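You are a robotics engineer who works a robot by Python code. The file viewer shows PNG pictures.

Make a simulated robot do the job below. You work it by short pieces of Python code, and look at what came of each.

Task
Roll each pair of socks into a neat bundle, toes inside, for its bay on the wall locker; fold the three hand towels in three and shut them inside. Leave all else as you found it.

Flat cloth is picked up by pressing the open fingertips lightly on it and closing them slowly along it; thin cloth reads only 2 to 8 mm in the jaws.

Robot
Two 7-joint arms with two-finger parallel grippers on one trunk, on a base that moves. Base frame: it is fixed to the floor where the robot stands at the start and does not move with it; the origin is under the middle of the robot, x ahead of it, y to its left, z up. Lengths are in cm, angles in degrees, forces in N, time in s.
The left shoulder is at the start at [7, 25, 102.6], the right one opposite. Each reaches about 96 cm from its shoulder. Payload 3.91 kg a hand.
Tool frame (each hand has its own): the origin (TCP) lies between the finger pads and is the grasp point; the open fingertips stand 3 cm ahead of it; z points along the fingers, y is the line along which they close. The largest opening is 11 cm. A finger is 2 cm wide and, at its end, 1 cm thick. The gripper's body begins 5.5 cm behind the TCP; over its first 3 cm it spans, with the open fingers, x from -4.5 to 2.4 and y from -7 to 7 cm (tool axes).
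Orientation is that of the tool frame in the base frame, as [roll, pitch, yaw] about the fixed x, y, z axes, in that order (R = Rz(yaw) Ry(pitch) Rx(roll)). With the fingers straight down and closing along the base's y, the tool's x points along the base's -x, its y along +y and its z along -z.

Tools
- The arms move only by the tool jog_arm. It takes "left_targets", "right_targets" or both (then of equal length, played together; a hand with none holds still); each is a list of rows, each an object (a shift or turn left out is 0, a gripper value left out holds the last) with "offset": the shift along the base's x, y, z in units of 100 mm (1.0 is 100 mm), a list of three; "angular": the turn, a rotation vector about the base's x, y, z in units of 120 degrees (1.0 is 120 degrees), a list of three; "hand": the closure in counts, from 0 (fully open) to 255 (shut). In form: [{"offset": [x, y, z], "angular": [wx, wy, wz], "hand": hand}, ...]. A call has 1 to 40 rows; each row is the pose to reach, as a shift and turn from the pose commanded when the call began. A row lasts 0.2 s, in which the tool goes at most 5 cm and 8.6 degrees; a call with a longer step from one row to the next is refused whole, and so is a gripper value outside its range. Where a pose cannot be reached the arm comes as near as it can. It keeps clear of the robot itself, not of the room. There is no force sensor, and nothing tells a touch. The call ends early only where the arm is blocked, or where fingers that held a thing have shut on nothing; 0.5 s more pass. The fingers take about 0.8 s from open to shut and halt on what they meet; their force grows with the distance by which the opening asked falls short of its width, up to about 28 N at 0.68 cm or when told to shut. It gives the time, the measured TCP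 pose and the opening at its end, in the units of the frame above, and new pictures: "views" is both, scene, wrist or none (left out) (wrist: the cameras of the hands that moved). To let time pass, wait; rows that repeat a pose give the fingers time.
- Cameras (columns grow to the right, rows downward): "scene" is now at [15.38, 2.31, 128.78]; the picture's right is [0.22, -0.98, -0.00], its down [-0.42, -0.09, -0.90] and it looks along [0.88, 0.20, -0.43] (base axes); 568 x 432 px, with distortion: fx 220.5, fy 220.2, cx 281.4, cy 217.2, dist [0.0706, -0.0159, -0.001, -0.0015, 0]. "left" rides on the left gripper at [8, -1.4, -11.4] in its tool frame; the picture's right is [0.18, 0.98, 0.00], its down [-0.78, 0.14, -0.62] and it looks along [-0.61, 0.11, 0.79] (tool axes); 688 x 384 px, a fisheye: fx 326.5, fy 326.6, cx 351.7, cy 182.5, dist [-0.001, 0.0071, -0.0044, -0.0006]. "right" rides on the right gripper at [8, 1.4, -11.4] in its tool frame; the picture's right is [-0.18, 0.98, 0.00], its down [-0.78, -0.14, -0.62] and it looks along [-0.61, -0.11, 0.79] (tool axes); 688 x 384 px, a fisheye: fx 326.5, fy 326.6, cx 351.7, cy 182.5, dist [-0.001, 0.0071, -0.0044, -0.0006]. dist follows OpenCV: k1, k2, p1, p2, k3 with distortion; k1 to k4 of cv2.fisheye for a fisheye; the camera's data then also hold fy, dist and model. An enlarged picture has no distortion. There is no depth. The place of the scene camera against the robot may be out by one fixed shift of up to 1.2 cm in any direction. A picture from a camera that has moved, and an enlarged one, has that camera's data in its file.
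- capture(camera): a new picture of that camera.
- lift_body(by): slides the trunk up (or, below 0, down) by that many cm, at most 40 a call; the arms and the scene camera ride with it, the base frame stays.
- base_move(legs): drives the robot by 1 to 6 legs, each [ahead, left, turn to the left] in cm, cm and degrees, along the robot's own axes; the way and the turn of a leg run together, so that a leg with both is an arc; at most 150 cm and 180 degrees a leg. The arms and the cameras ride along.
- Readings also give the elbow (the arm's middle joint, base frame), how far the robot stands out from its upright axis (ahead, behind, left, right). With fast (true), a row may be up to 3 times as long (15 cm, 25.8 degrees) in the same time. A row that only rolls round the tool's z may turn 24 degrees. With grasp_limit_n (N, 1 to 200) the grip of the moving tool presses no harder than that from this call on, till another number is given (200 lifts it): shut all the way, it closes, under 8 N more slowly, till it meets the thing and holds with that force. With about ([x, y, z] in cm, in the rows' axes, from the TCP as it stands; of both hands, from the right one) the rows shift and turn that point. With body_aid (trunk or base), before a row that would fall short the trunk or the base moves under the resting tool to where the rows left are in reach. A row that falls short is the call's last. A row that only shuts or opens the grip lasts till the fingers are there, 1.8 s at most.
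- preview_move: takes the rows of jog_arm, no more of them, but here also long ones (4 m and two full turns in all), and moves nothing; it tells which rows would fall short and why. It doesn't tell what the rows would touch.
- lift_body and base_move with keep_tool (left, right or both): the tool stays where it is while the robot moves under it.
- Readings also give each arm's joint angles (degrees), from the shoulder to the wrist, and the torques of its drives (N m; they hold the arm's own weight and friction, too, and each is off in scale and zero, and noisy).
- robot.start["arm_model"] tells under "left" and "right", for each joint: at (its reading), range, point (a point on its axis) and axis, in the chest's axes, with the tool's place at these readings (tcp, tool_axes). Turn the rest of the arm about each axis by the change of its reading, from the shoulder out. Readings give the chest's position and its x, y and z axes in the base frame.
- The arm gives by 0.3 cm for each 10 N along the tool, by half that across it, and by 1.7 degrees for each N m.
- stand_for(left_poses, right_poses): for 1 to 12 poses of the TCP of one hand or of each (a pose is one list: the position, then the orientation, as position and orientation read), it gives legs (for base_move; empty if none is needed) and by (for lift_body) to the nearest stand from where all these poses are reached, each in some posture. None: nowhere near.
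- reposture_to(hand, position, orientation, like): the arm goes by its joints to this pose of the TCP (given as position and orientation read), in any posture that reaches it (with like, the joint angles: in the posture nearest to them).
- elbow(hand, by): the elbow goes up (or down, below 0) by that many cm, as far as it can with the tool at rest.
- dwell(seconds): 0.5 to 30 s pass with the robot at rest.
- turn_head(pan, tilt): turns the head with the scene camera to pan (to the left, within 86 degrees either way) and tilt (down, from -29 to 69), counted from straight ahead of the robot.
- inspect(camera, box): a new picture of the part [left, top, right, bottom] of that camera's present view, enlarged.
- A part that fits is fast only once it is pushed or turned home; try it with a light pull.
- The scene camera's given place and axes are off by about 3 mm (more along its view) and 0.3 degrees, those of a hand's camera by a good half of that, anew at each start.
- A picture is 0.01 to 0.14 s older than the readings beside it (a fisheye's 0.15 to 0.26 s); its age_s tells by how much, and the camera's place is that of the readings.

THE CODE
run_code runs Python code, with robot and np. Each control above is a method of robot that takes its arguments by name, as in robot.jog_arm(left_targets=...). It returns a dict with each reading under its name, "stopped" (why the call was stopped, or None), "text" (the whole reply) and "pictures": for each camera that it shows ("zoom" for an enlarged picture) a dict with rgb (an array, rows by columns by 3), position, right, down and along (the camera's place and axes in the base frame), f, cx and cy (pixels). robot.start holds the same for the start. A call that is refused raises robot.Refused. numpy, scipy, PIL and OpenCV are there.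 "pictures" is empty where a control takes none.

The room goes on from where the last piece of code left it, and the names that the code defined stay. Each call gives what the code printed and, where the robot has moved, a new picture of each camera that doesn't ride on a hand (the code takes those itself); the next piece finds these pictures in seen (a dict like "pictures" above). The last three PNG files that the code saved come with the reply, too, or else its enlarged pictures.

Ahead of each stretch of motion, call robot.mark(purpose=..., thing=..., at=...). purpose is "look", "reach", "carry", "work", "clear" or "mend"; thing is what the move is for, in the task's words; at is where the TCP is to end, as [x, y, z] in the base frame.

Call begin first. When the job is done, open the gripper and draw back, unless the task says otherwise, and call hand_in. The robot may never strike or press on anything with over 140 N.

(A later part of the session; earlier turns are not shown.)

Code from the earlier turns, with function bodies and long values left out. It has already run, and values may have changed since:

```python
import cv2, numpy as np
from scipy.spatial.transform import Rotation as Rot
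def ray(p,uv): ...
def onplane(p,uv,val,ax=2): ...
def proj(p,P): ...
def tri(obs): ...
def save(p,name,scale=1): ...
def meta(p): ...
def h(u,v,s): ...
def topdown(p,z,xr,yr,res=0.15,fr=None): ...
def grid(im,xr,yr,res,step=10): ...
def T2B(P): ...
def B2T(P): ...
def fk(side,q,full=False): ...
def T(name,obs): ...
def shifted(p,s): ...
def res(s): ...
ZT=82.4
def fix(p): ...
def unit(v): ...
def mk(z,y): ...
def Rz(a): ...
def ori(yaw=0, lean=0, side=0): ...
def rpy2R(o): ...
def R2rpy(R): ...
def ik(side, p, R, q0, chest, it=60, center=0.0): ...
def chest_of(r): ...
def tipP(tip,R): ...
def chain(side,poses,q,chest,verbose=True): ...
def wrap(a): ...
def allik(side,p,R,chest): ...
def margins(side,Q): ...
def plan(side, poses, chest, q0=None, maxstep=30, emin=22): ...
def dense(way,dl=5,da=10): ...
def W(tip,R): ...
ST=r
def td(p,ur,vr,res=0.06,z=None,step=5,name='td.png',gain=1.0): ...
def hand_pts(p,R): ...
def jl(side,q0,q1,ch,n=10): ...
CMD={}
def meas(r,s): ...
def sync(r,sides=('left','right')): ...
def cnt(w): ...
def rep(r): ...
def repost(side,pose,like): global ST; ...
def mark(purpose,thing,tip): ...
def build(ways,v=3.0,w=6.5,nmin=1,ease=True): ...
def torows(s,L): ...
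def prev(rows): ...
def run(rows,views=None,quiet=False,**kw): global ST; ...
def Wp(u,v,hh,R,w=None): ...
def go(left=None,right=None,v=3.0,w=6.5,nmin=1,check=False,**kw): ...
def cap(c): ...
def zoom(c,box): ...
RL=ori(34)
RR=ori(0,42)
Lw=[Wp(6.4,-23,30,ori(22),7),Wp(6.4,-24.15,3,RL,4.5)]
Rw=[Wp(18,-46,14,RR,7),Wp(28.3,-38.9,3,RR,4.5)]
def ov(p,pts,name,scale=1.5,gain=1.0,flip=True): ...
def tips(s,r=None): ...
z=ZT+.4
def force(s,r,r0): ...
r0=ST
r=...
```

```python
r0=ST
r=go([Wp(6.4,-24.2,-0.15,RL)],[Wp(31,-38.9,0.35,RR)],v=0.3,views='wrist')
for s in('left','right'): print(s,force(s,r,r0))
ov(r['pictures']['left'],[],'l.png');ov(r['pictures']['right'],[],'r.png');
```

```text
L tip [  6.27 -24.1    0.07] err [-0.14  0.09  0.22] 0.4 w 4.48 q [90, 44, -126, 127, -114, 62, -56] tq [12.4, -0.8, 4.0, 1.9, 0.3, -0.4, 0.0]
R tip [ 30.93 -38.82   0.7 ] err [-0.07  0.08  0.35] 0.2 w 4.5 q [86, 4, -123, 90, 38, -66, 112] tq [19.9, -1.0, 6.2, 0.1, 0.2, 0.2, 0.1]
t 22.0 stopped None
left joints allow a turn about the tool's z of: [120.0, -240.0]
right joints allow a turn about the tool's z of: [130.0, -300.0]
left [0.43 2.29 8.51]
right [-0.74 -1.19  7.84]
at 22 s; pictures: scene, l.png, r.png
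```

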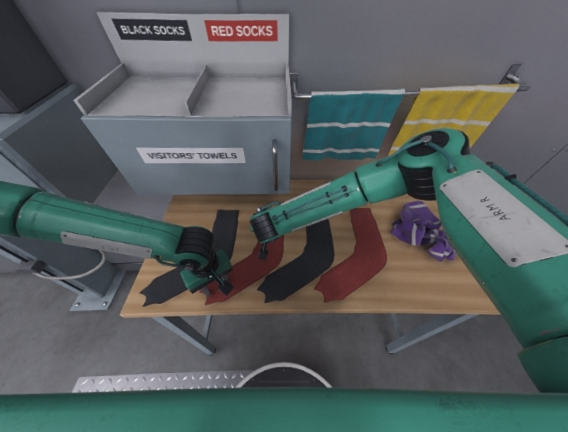

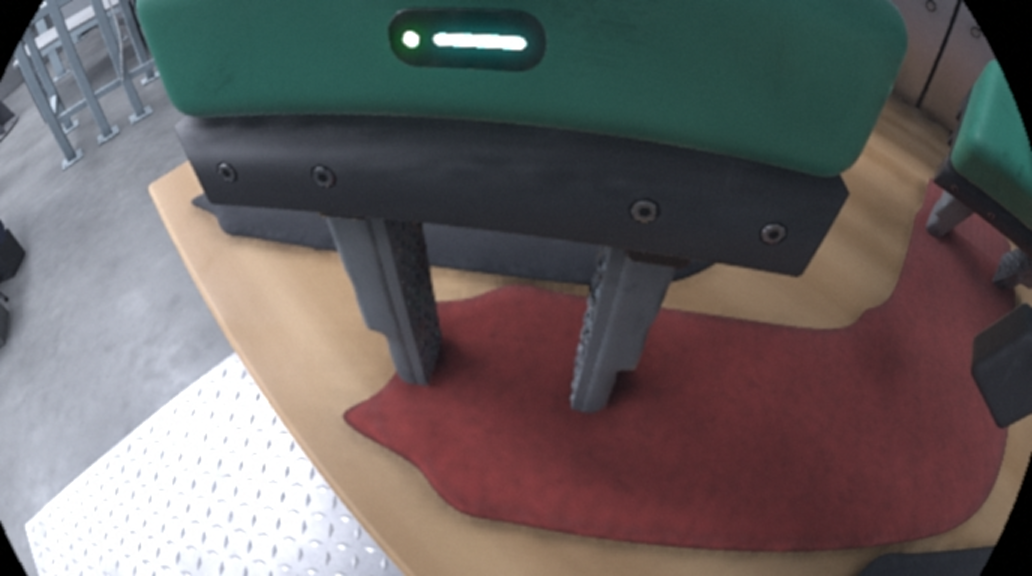

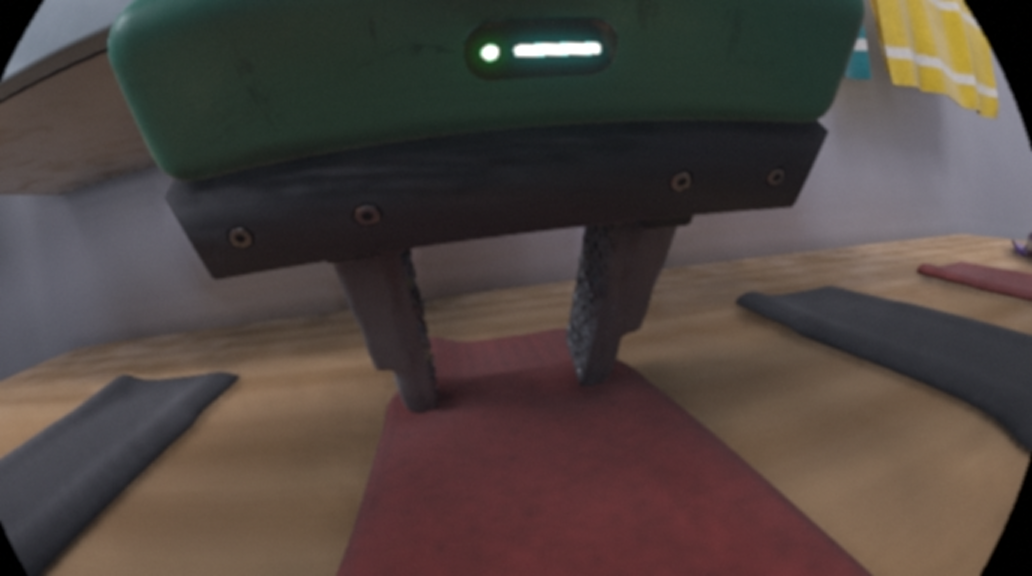

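```python
mark('work','red sock (pinch)',(6.4,-24.15,ZT+3))
r=go([Wp(6.4,-24.2,-0.05,RL,0)],[Wp(31,-38.9,0.5,RR,0)],nmin=8,views='wrist')
for s in('left','right'): print(s,force(s,r,r0))
ov(r['pictures']['left'],[],'l.png');ov(r['pictures']['right'],[],'r.png');
```

```text
L tip [  6.29 -24.11   0.08] err [-0.12  0.11  0.13] 0.4 w 0.32 q [90, 44, -126, 127, -114, 61, -57] tq [14.0, -0.1, 4.0, 2.2, 0.3, 0.2, 0.0]
R tip [ 30.88 -38.83   0.71] err [-0.11  0.05  0.21] 0.3 w 0.52 q [86, 4, -123, 91, 37, -66, 112] tq [22.0, 0.3, 6.6, -0.6, 0.0, -0.2, 0.0]
t 30.0 stopped None
left joints allow a turn about the tool's z of: [120.0, -240.0]
right joints allow a turn about the tool's z of: [130.0, -300.0]
left [ 0.8  -0.49  4.07]
right [-1.26  0.38  5.17]
at 30 s; pictures: scene, l.png, r.png
```

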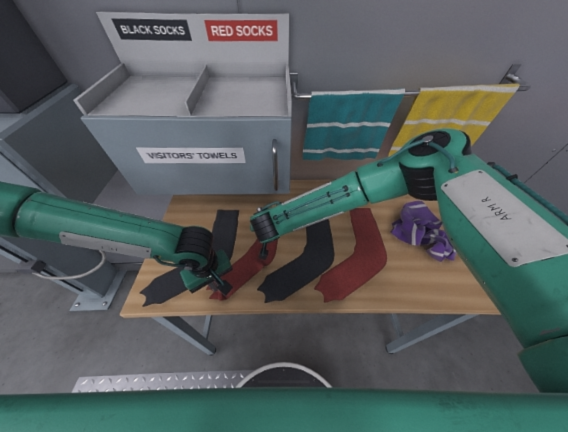

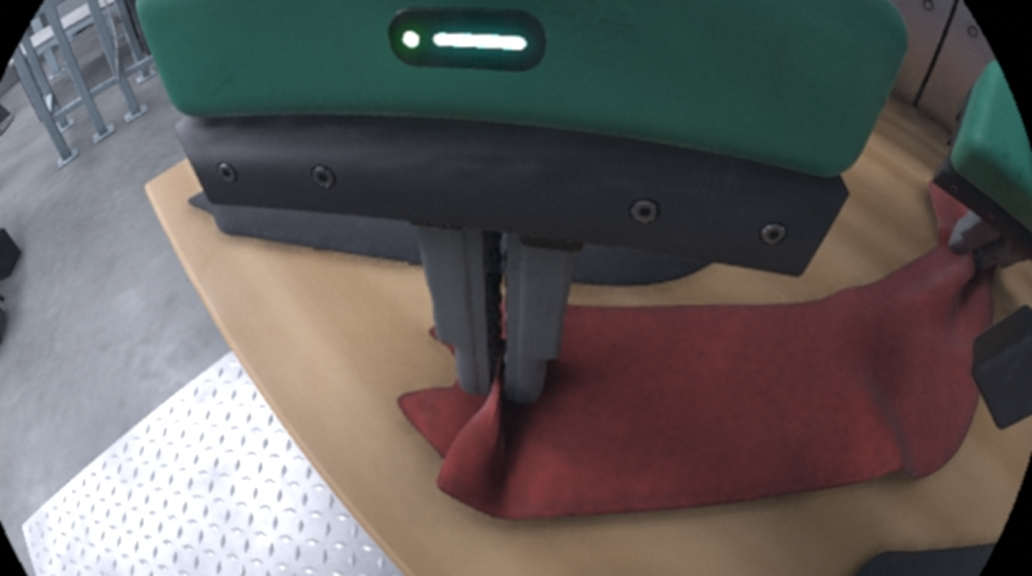

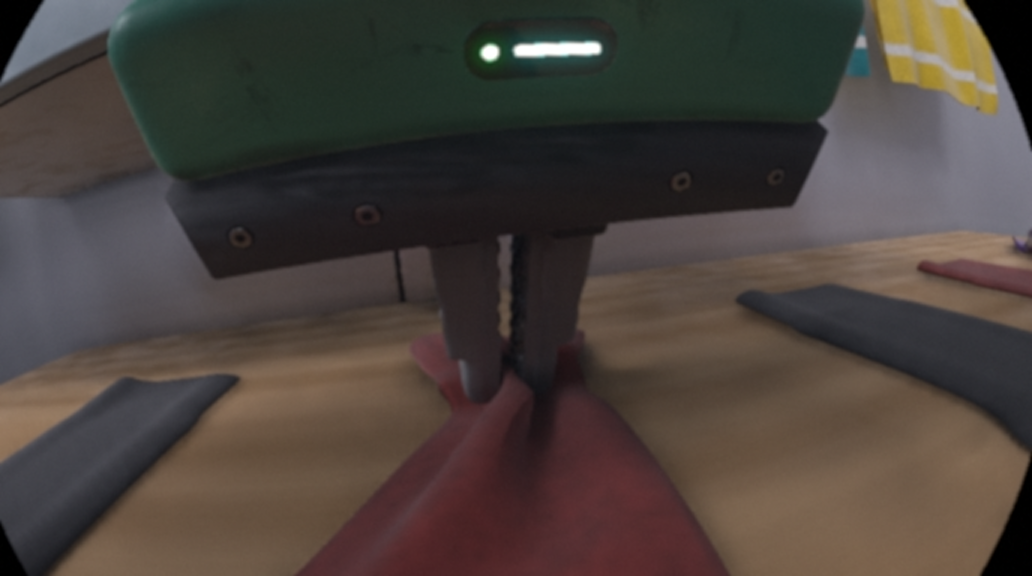

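```python
A=np.array([6.4,-24.2]);Bc=np.array([31,-38.9])
def both(offs,RL,RR,hR=0.6):
    return [Wp(A[0]+a,A[1]+b,c,RL) for a,b,c in offs],[Wp(Bc[0]+a,Bc[1]+b,c+hR,RR) for a,b,c in offs]
Lw,Rw=both([(-4.5,0,5),(-11,-2,13),(-10.5,-20,14),(-3,-36,13)],RL,RR)
go(Lw,Rw,v=2.5,check=True)
mark('carry','red sock',Lw[-1][0])
r=go(Lw,Rw,v=2.5,views='wrist')
ov(r['pictures']['left'],[],'l.png');ov(r['pictures']['right'],[],'r.png');
save(zoom('scene',[250,170,420,320]),'z.png',1.5)
```

```text
preview(22 rows): left hand would fall short: row 5, 6, 7, 8, 9, 10, 11 (row 5: joint 4 at its end (1 is at the shoulder); short by 1.4 cm and 0.0 degrees; another posture of the arm reaches the last pose; with body_aid the robot looks for a place from which the rows are in reach)
!!! STOPPED/SHORT
L tip [ -1.34 -24.59   8.81] err [-4.74 35.62 -4.19] 0.3 w 0.32 q [97, 48, -123, 145, -110, 70, -47] tq [13.4, -1.4, 4.7, 2.4, 0.1, -0.1, 0.0]
R tip [ 22.33 -39.47  10.42] err [-5.66 35.44 -3.18] 0.1 w 0.31 q [95, 7, -118, 112, 43, -79, 118] tq [22.7, 0.2, 9.0, -0.6, -0.8, -0.5, 0.1]
t 31.6 stopped None
left hand out of reach, approached as far as the arm can: row 5 (row 5: joint 4 at its end (1 is at the shoulder); short by 1.4 cm and 0.0 degrees)
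left joints allow a turn about the tool's z of: [130.0, -220.0]
right joints allow a turn about the tool's z of: [130.0, -140.0]
at 32 s; pictures: scene, l.png, r.png, z.png
```

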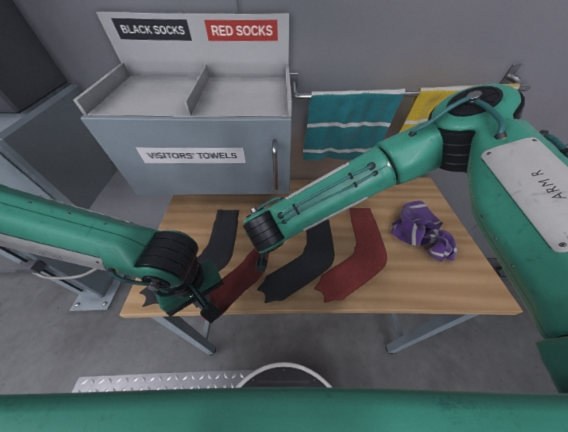

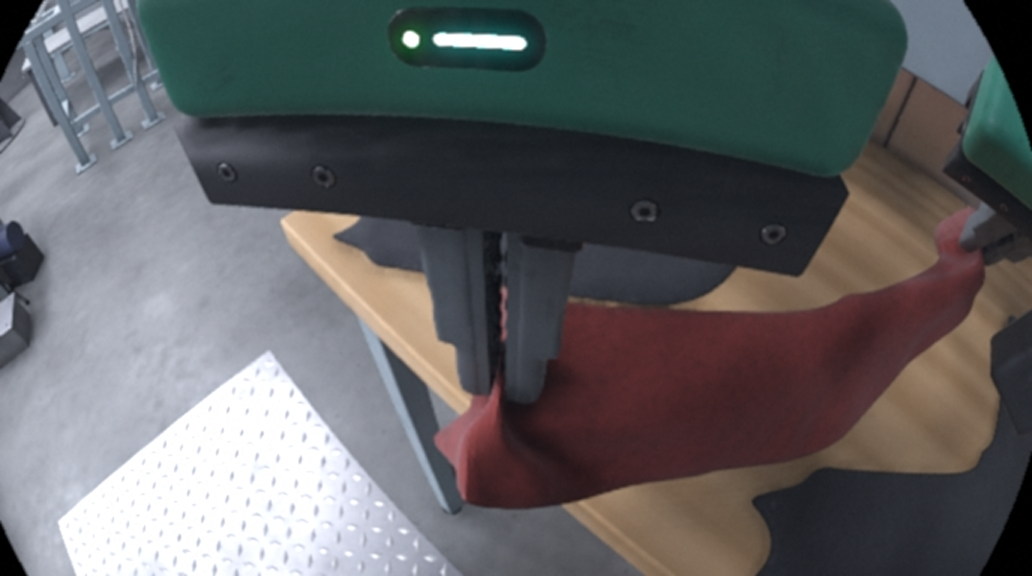

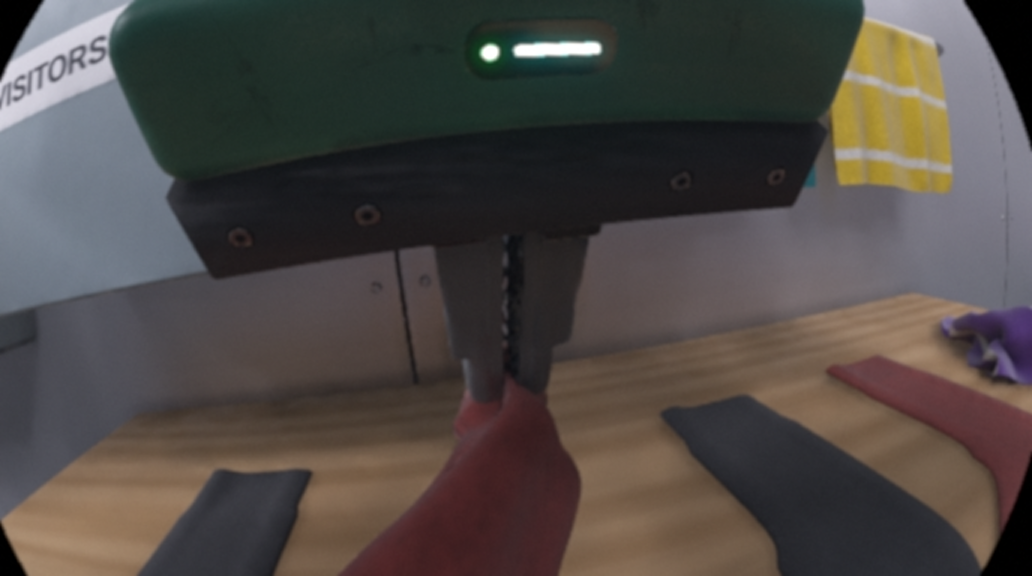

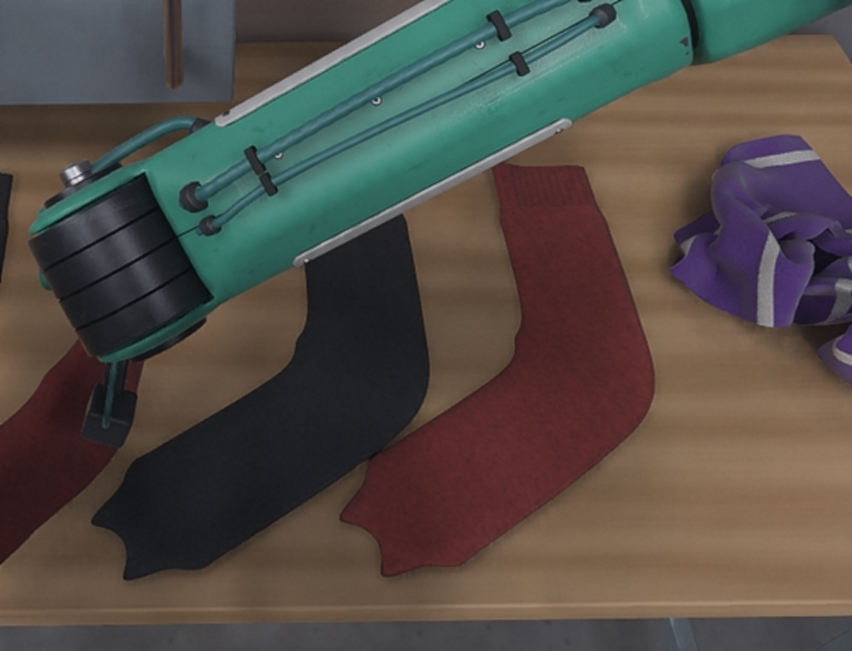

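```python
def go(left=None,right=None,v=3.0,w=6.5,nmin=1,check=False,force_=False,**kw):
    ways={s:x for s,x in(('left',left),('right',right)) if x}
    rows=build(ways,v,w,nmin)
    n=len(next(iter(rows.values())));st=int(np.ceil(n/40))
    t=robot.preview_move(**{s+'_targets':torows(s,L[::-1][::st][::-1]) for s,L in rows.items()})['text']
    ok='every row is in reach' in t and 'short' not in t
    if check or not ok: print('preview(%d rows):'%n,t)
    if check: return ok
    if not ok and not force_: raise RuntimeError('preview failed')
    r=run(rows,**kw)
    if r['bad']: raise RuntimeError('move stopped')
    return r
def rep(r):
    for s in('left','right'):
        p,R=meas(r,s);tip=p+3*R[:,2]
        e=p-CMD[s][0];ea=np.degrees(np.linalg.norm(Rot.from_matrix(R@CMD[s][1].T).as_rotvec()))
        print(s[0].upper(),'tip',np.round(tip-[0,0,ZT],2),'err',np.round(e,2),'%.1f'%ea,'w',r[s+'_width'],'q',np.round(r[s+'_joint angles']).astype(int).tolist())
    print('t',r['time_s'],'stopped',r['stopped'])
    ex=[l for l in r['text'].split('\n') if 'joints allow' not in l and not any(l.startswith(k) for k in('time_s','left_','right_','trunk travel','robot x','stands out','chest ','head pan'))]
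    if ex: print('\n'.join(ex))
HAND={'left':255,'right':255}
Lw,Rw=both([(-7.7,-8,10),(-7,-21,11),(-1,-35,11)],RL,RR)
r=go(Lw,Rw,v=2.5,views='wrist')
ov(r['pictures']['left'],[],'l.png');ov(r['pictures']['right'],[],'r.png');
save(zoom('scene',[250,170,420,320]),'z.png',1.5)
```

```text
L tip [  5.37 -59.09  10.97] err [-0.03  0.1  -0.03] 0.2 w 0.32 q [92, -5, -103, 102, -92, 76, -39]
R tip [ 30.01 -73.89  11.59] err [ 0.01  0.02 -0.01] 0.2 w 0.31 q [99, 58, -122, 117, 35, -52, 85]
t 36.3 stopped None
at 37 s; pictures: scene, l.png, r.png, z.png
```

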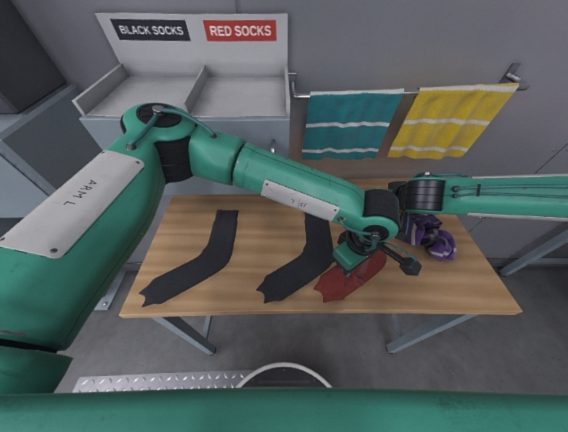

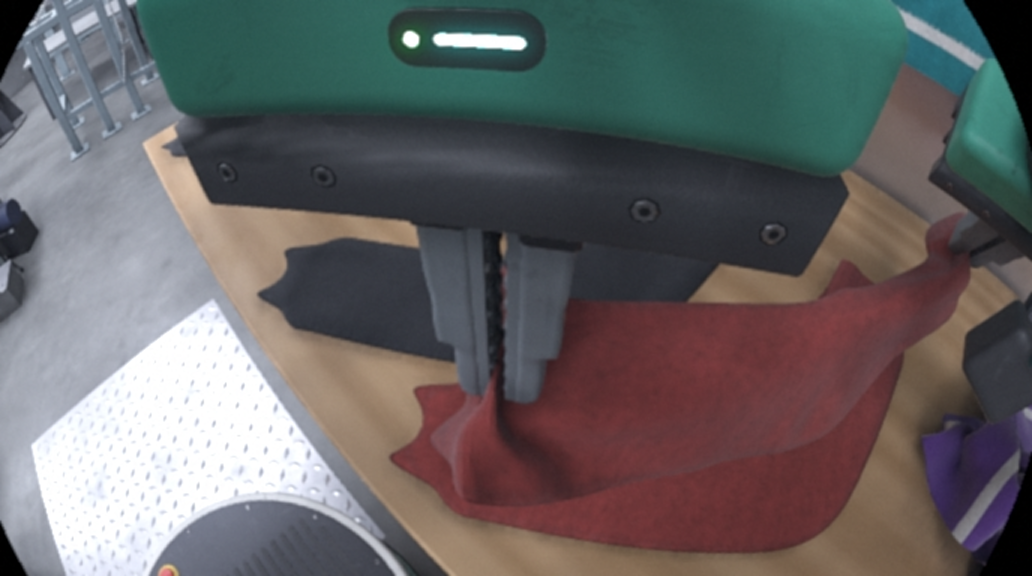

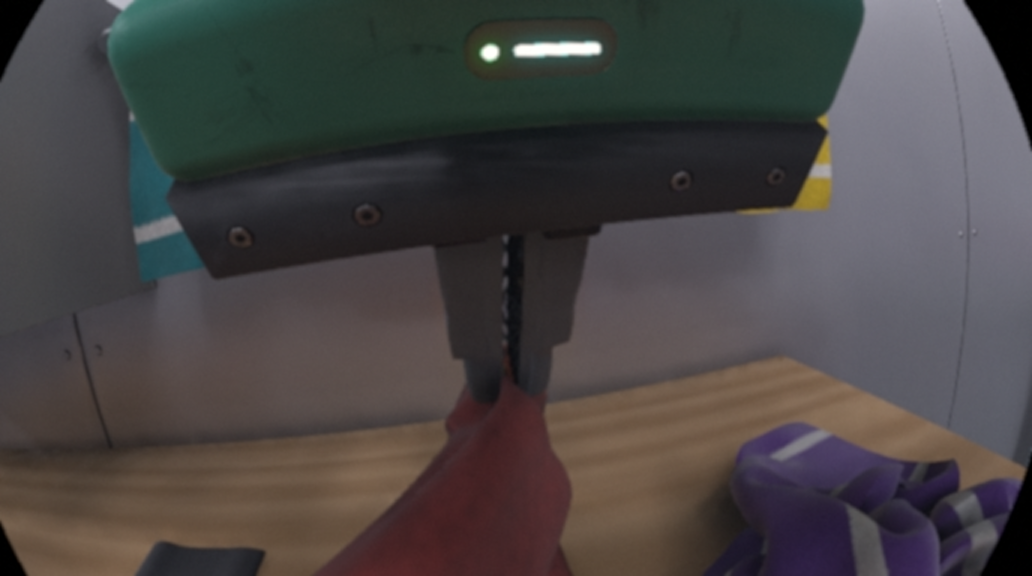

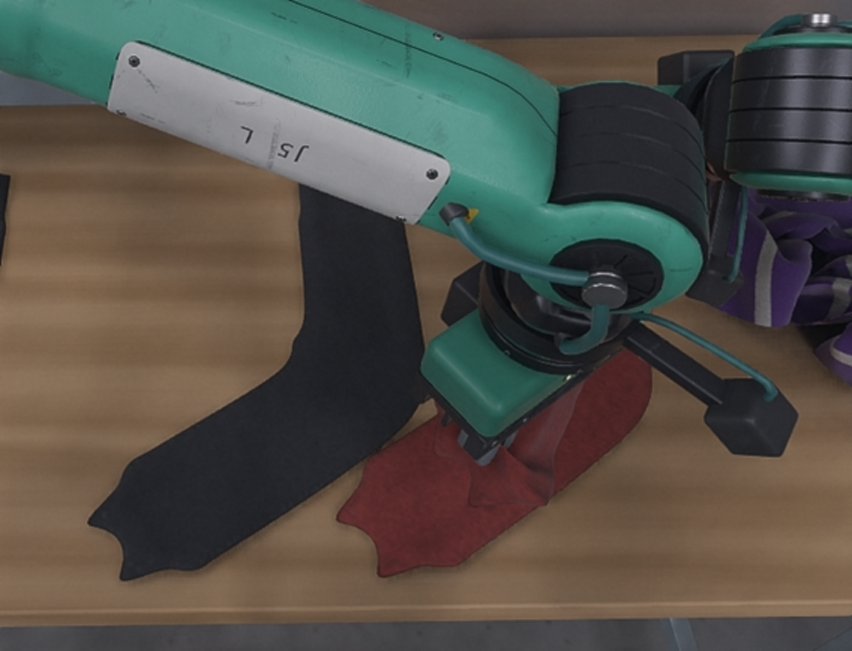

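```python
dF=np.array([0.555,-0.832]);nH=np.array([-0.5,-0.86])
def lay(dv,A=A,Bc=Bc):
    a=A+[0,dv]+1.7*dF;b=Bc+[0,dv]
    L=[];Rr=[]
    for k,hh in[(4.0,7.0),(2.6,3.0),(0,0.45)]:
        L.append(Wp(*(a+k*nH),hh,RL));Rr.append(Wp(*(b+k*nH),hh+0.6,RR))
    return L,Rr
Lw,Rw=lay(-32.9)
mark('carry','red sock',Lw[-1][0])
r=go(Lw,Rw,v=[2,1.6,1.2],views='wrist')
ov(r['pictures']['left'],[],'l.png');ov(r['pictures']['right'],[],'r.png');
save(zoom('scene',[280,190,420,310]),'z.png',1.5)
```

```text
L tip [  7.28 -58.42   0.38] err [-0.06  0.09 -0.07] 0.2 w 0.32 q [83, -5, -112, 95, -99, 69, -42]
R tip [ 31.01 -71.83   1.11] err [ 0.01 -0.02  0.05] 0.3 w 0.31 q [86, 50, -122, 108, 22, -50, 95]
t 39.3 stopped None
at 39 s; pictures: scene, l.png, r.png, z.png
```

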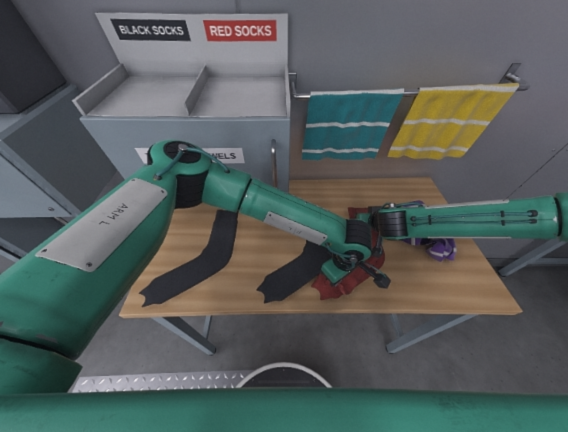

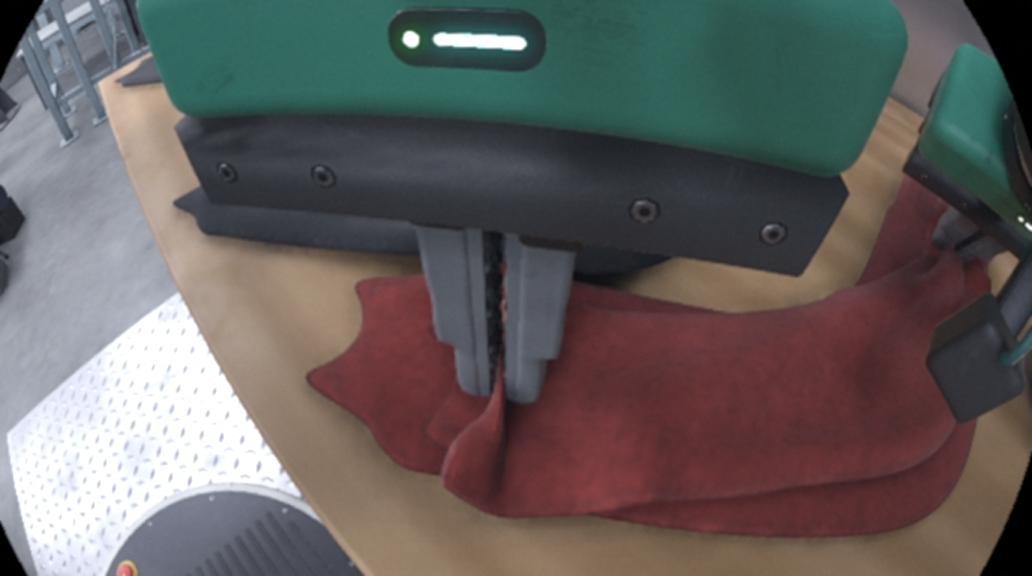

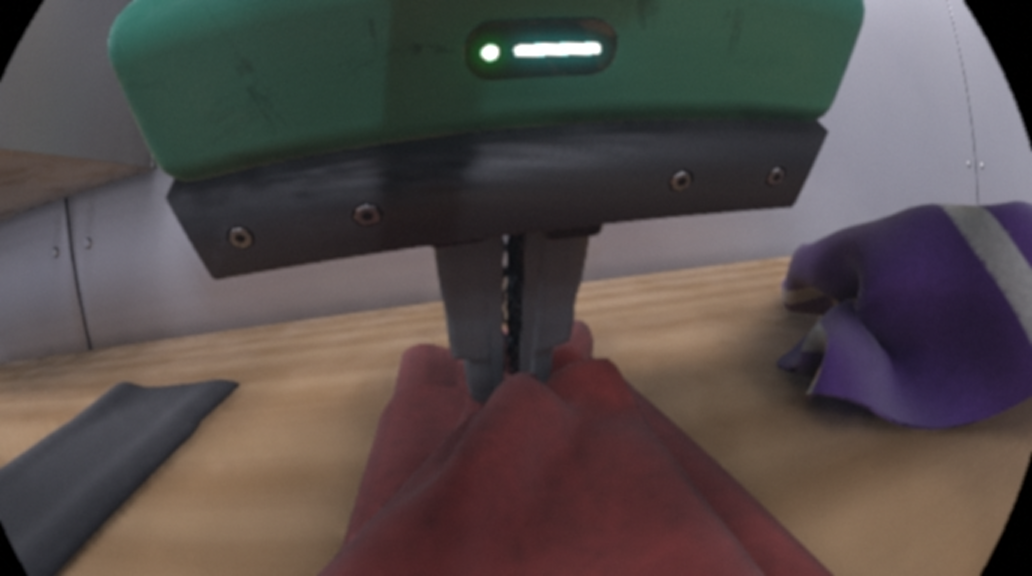

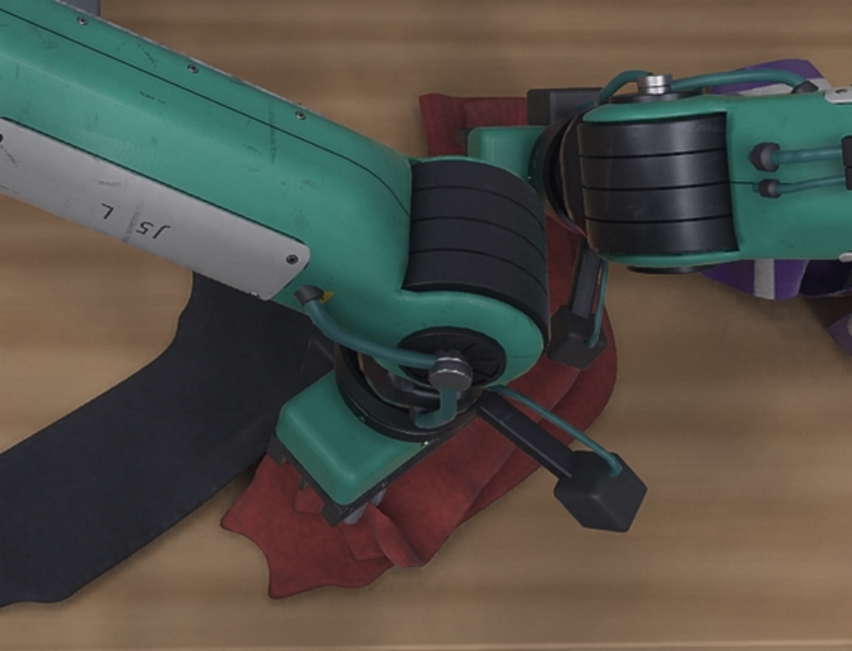

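```python
a=A+[0,-32.9];b=Bc+[0,-32.9];nF=np.array([0.832,0.555])
mark('clear','red sock',(*a,ZT+10))
r=go([Wp(*(a+1.7*dF+0.3*nF),0.17,RL),Wp(*(a-0.3*dF+0.3*nF),0.17,RL,4.5)],[Wp(*b,0.9,RR),Wp(*(b+[0,-0.3]),0.9,RR,4.6)],nmin=[1,4])
ov(cap('left'),[],'l.png');ov(cap('right'),[],'r.png');
```

```text
L tip [  6.46 -56.68   0.22] err [-0.01  0.02  0.05] 0.2 w 4.54 q [84, -3, -113, 98, -100, 68, -41]
R tip [ 31.03 -72.01   1.  ] err [0.01 0.09 0.09] 0.4 w 4.57 q [85, 51, -122, 108, 21, -49, 96]
t 40.7 stopped None
at 41 s; pictures: scene, l.png, r.png
```

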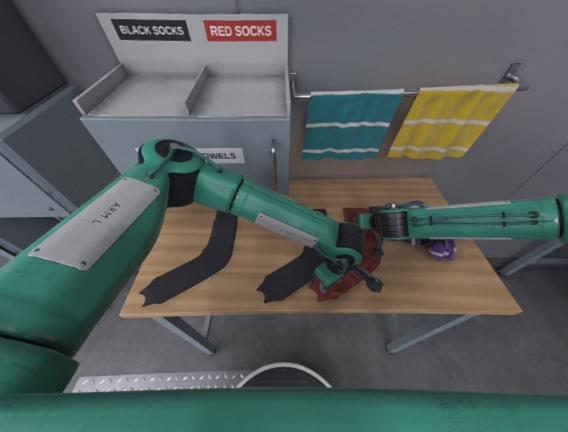

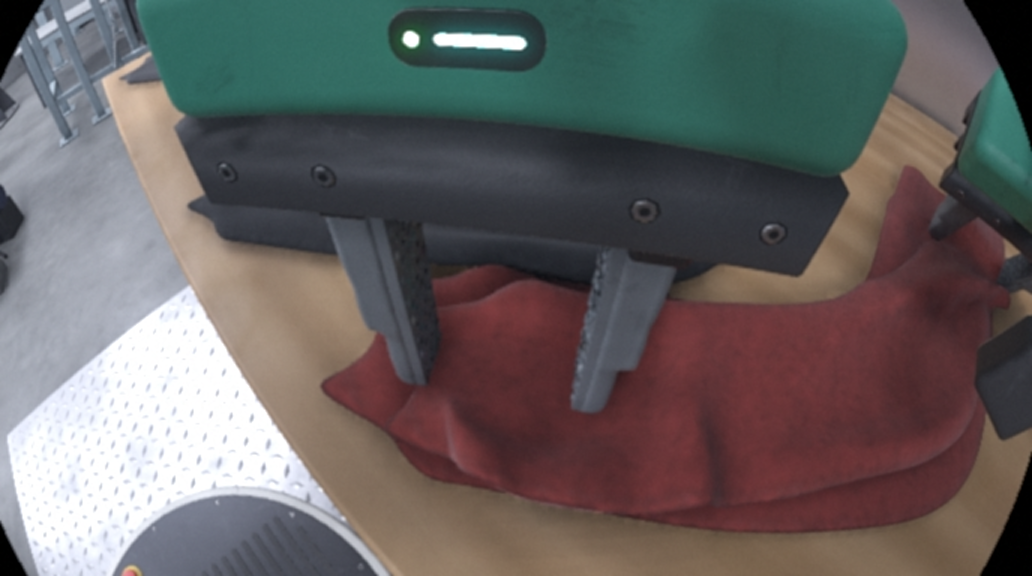

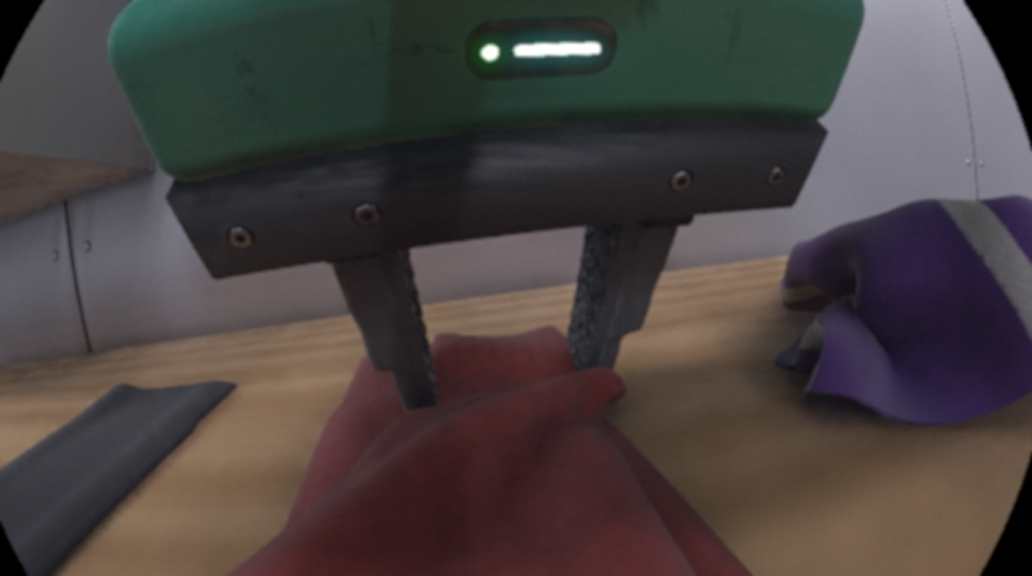

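```python
r=go([Wp(*(a-0.3*dF),4,RL),Wp(6,-42,12,RL)],[Wp(29,-72,5,RR),Wp(19,-60,13,RR)],v=3,views='wrist')
ov(r['pictures']['left'],[],'l.png');ov(r['pictures']['right'],[],'r.png');
save(zoom('scene',[290,190,420,310]),'z.png',1.5)
```

```text
L tip [  5.95 -41.76  11.92] err [-0.04  0.23 -0.08] 0.2 w 4.54 q [96, 20, -108, 124, -94, 73, -42]
R tip [ 19.03 -59.86  13.07] err [0.02 0.14 0.06] 0.2 w 4.57 q [94, 43, -118, 134, 31, -78, 106]
t 43.5 stopped None
at 44 s; pictures: scene, l.png, r.png, z.png
```

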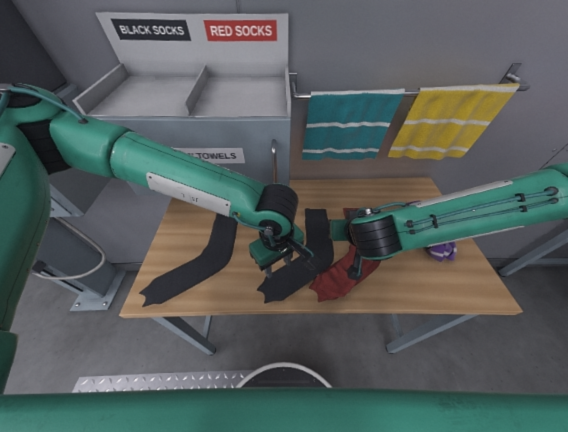

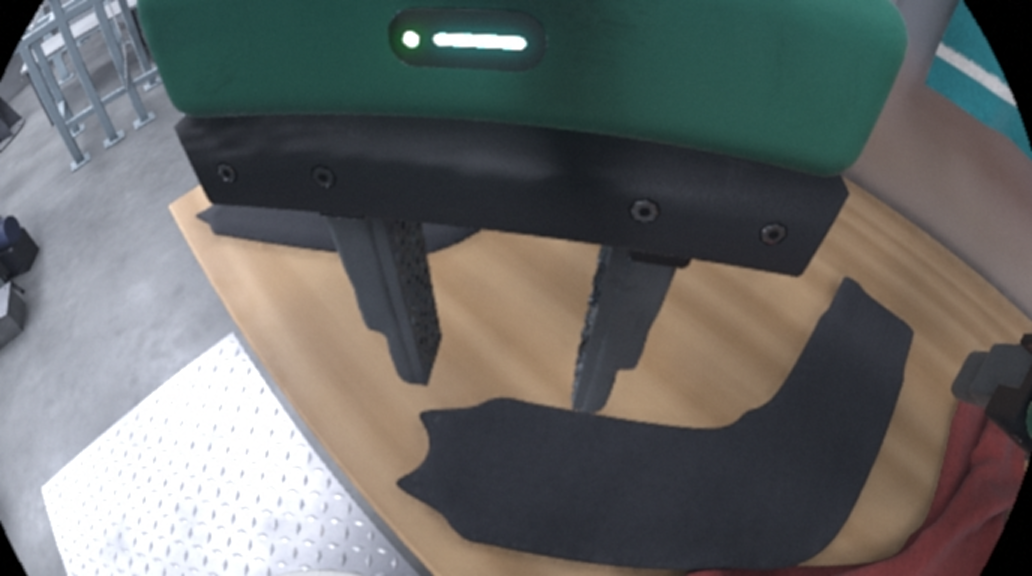

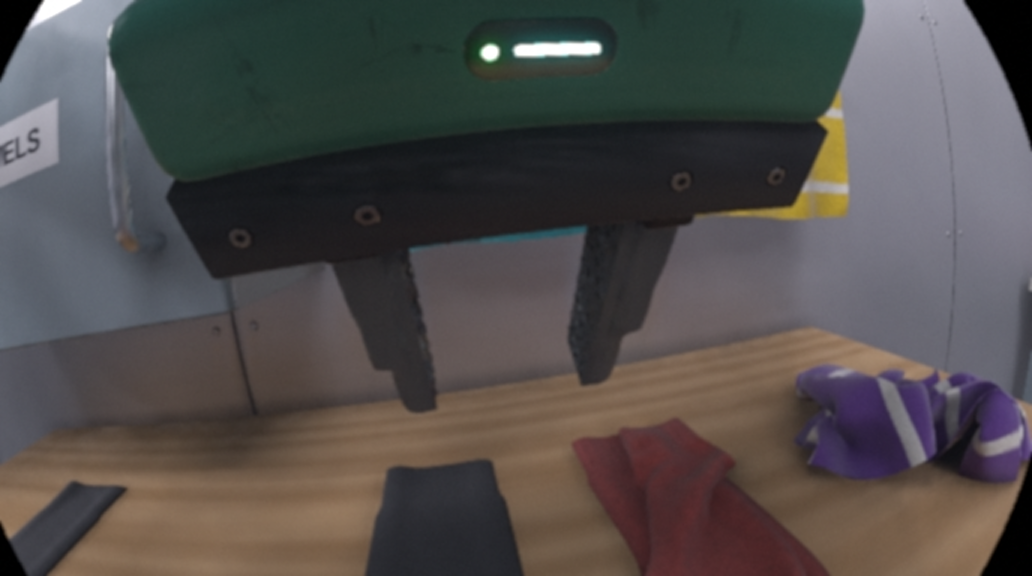

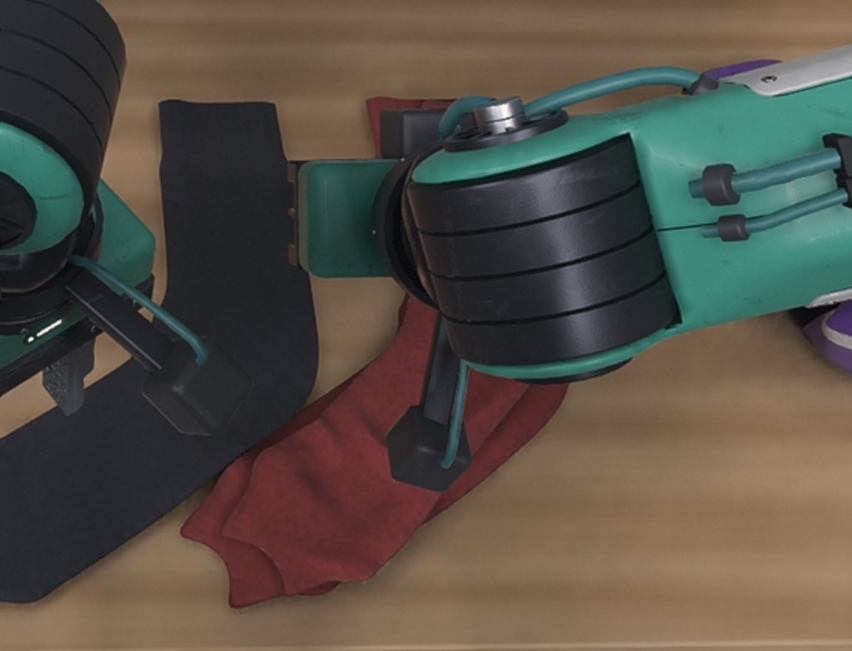

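```python
Zr=zoom('right',[180,0,340,110]); ov(Zr,[],'r.png',1.5,gain=1.4)
Zs=zoom('scene',[240,170,400,290]); save(Zs,'z.png',2)
im=td(cap('right'),(20,42),(-82,-48),0.04,gain=1.4)
print(meas(ST,'left'),meas(ST,'right'))
```

```text
(array([  5.96, -41.77,  97.32]), array([[-0.83, -0.56, -0.  ],
       [-0.56,  0.83,  0.  ],
       [ 0.  ,  0.  , -1.  ]])) (array([ 17.01, -59.86,  97.69]), array([[-0.74,  0.  ,  0.67],
       [ 0.  ,  1.  ,  0.  ],
       [-0.67,  0.  , -0.74]]))
at 44 s; pictures: r.png, z.png, td.png
```

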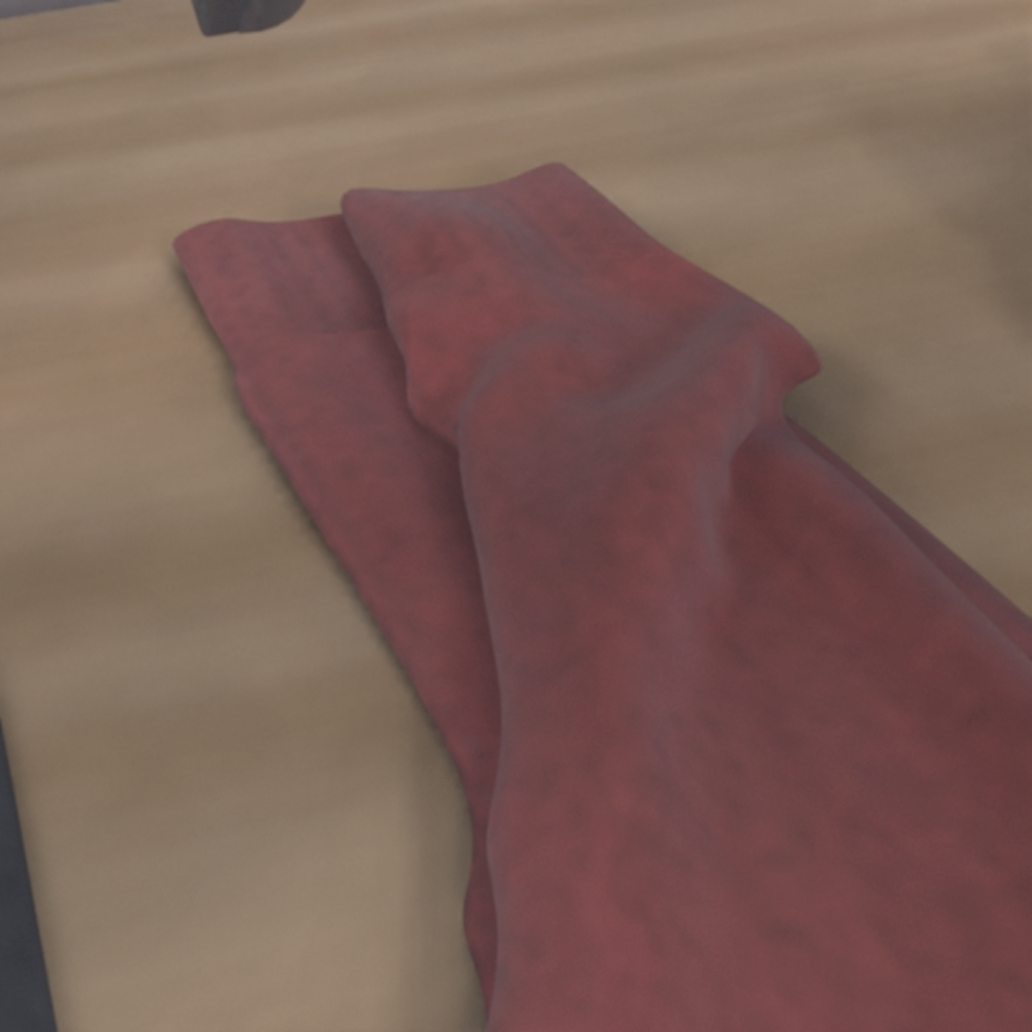

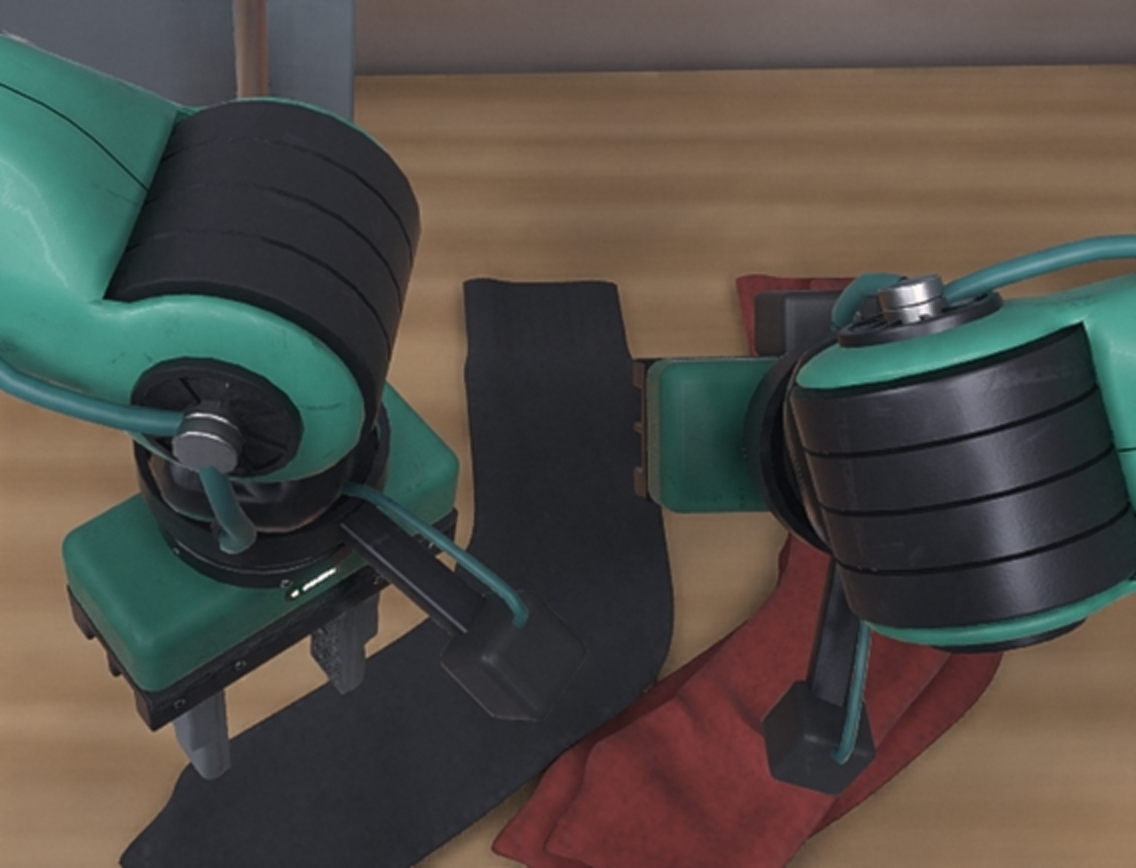

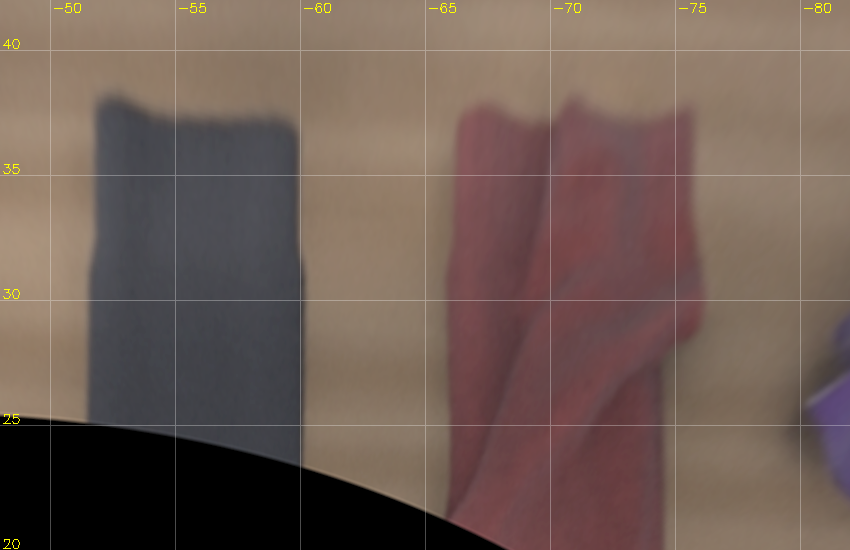

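```python
A=np.array([6.3,-7.55]);Bc=np.array([31,-20.8])
Lw=[Wp(6.3,-18,9,RL,3.8),Wp(*A,2.2,RL),Wp(*A,-0.05,RL)]
Rw=[Wp(20,-33,11,RR,3.8),Wp(29,Bc[1],2.8,RR),Wp(*Bc,0.5,RR)]
mark('reach','black sock',Lw[-1][0])
r0=ST
r=go(Lw,Rw,v=[4,3,0.9],views='wrist')
ov(r['pictures']['left'],[],'l.png',gain=1.3);ov(r['pictures']['right'],[],'r.png',gain=1.3);
```

```text
L tip [ 6.3  -7.38  0.11] err [0.01 0.16 0.16] 0.5 w 3.64 q [88, 72, -124, 125, -112, 62, -87]
R tip [ 30.99 -20.68   0.65] err [-0.02  0.13  0.14] 0.3 w 3.67 q [74, -18, -111, 61, 38, -70, 99]
t 47.4 stopped None
at 47 s; pictures: scene, l.png, r.png
```

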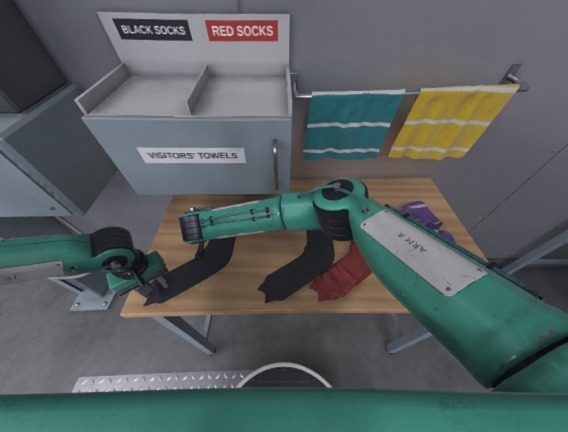

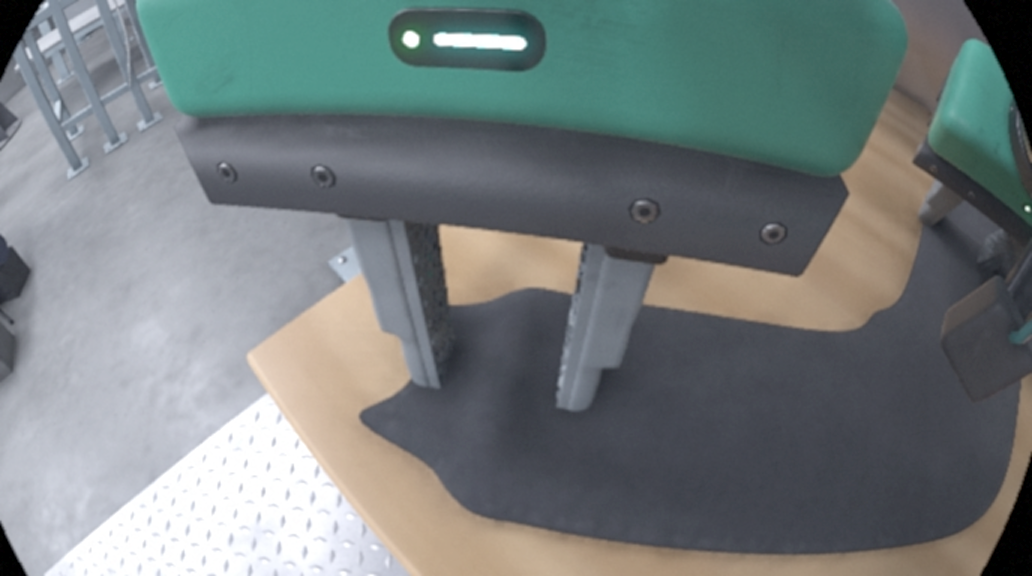

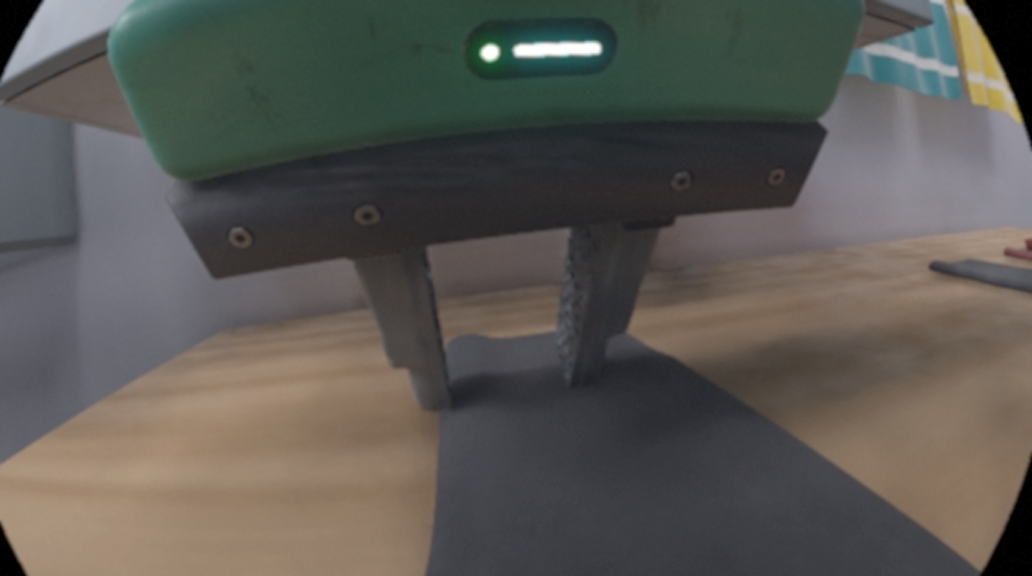

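```python
mark('work','black sock (pinch)',Lw[-1][0])
A2=A+1.6*dF;B2=Bc+[0,-1.2]
r=go([Wp(*A2,-0.03,RL,0)],[Wp(*B2,0.52,RR,0)],nmin=6,views='wrist')
ov(r['pictures']['left'],[],'l.png',gain=1.3);ov(r['pictures']['right'],[],'r.png',gain=1.3);
```

```text
L tip [ 7.16 -8.72  0.08] err [-0.03  0.15  0.11] 0.3 w 0.31 q [88, 70, -123, 124, -112, 62, -85]
R tip [ 30.99 -21.85   0.67] err [-0.01  0.16  0.15] 0.2 w 0.32 q [74, -16, -111, 64, 38, -71, 99]
t 49.0 stopped None
at 49 s; pictures: scene, l.png, r.png
```

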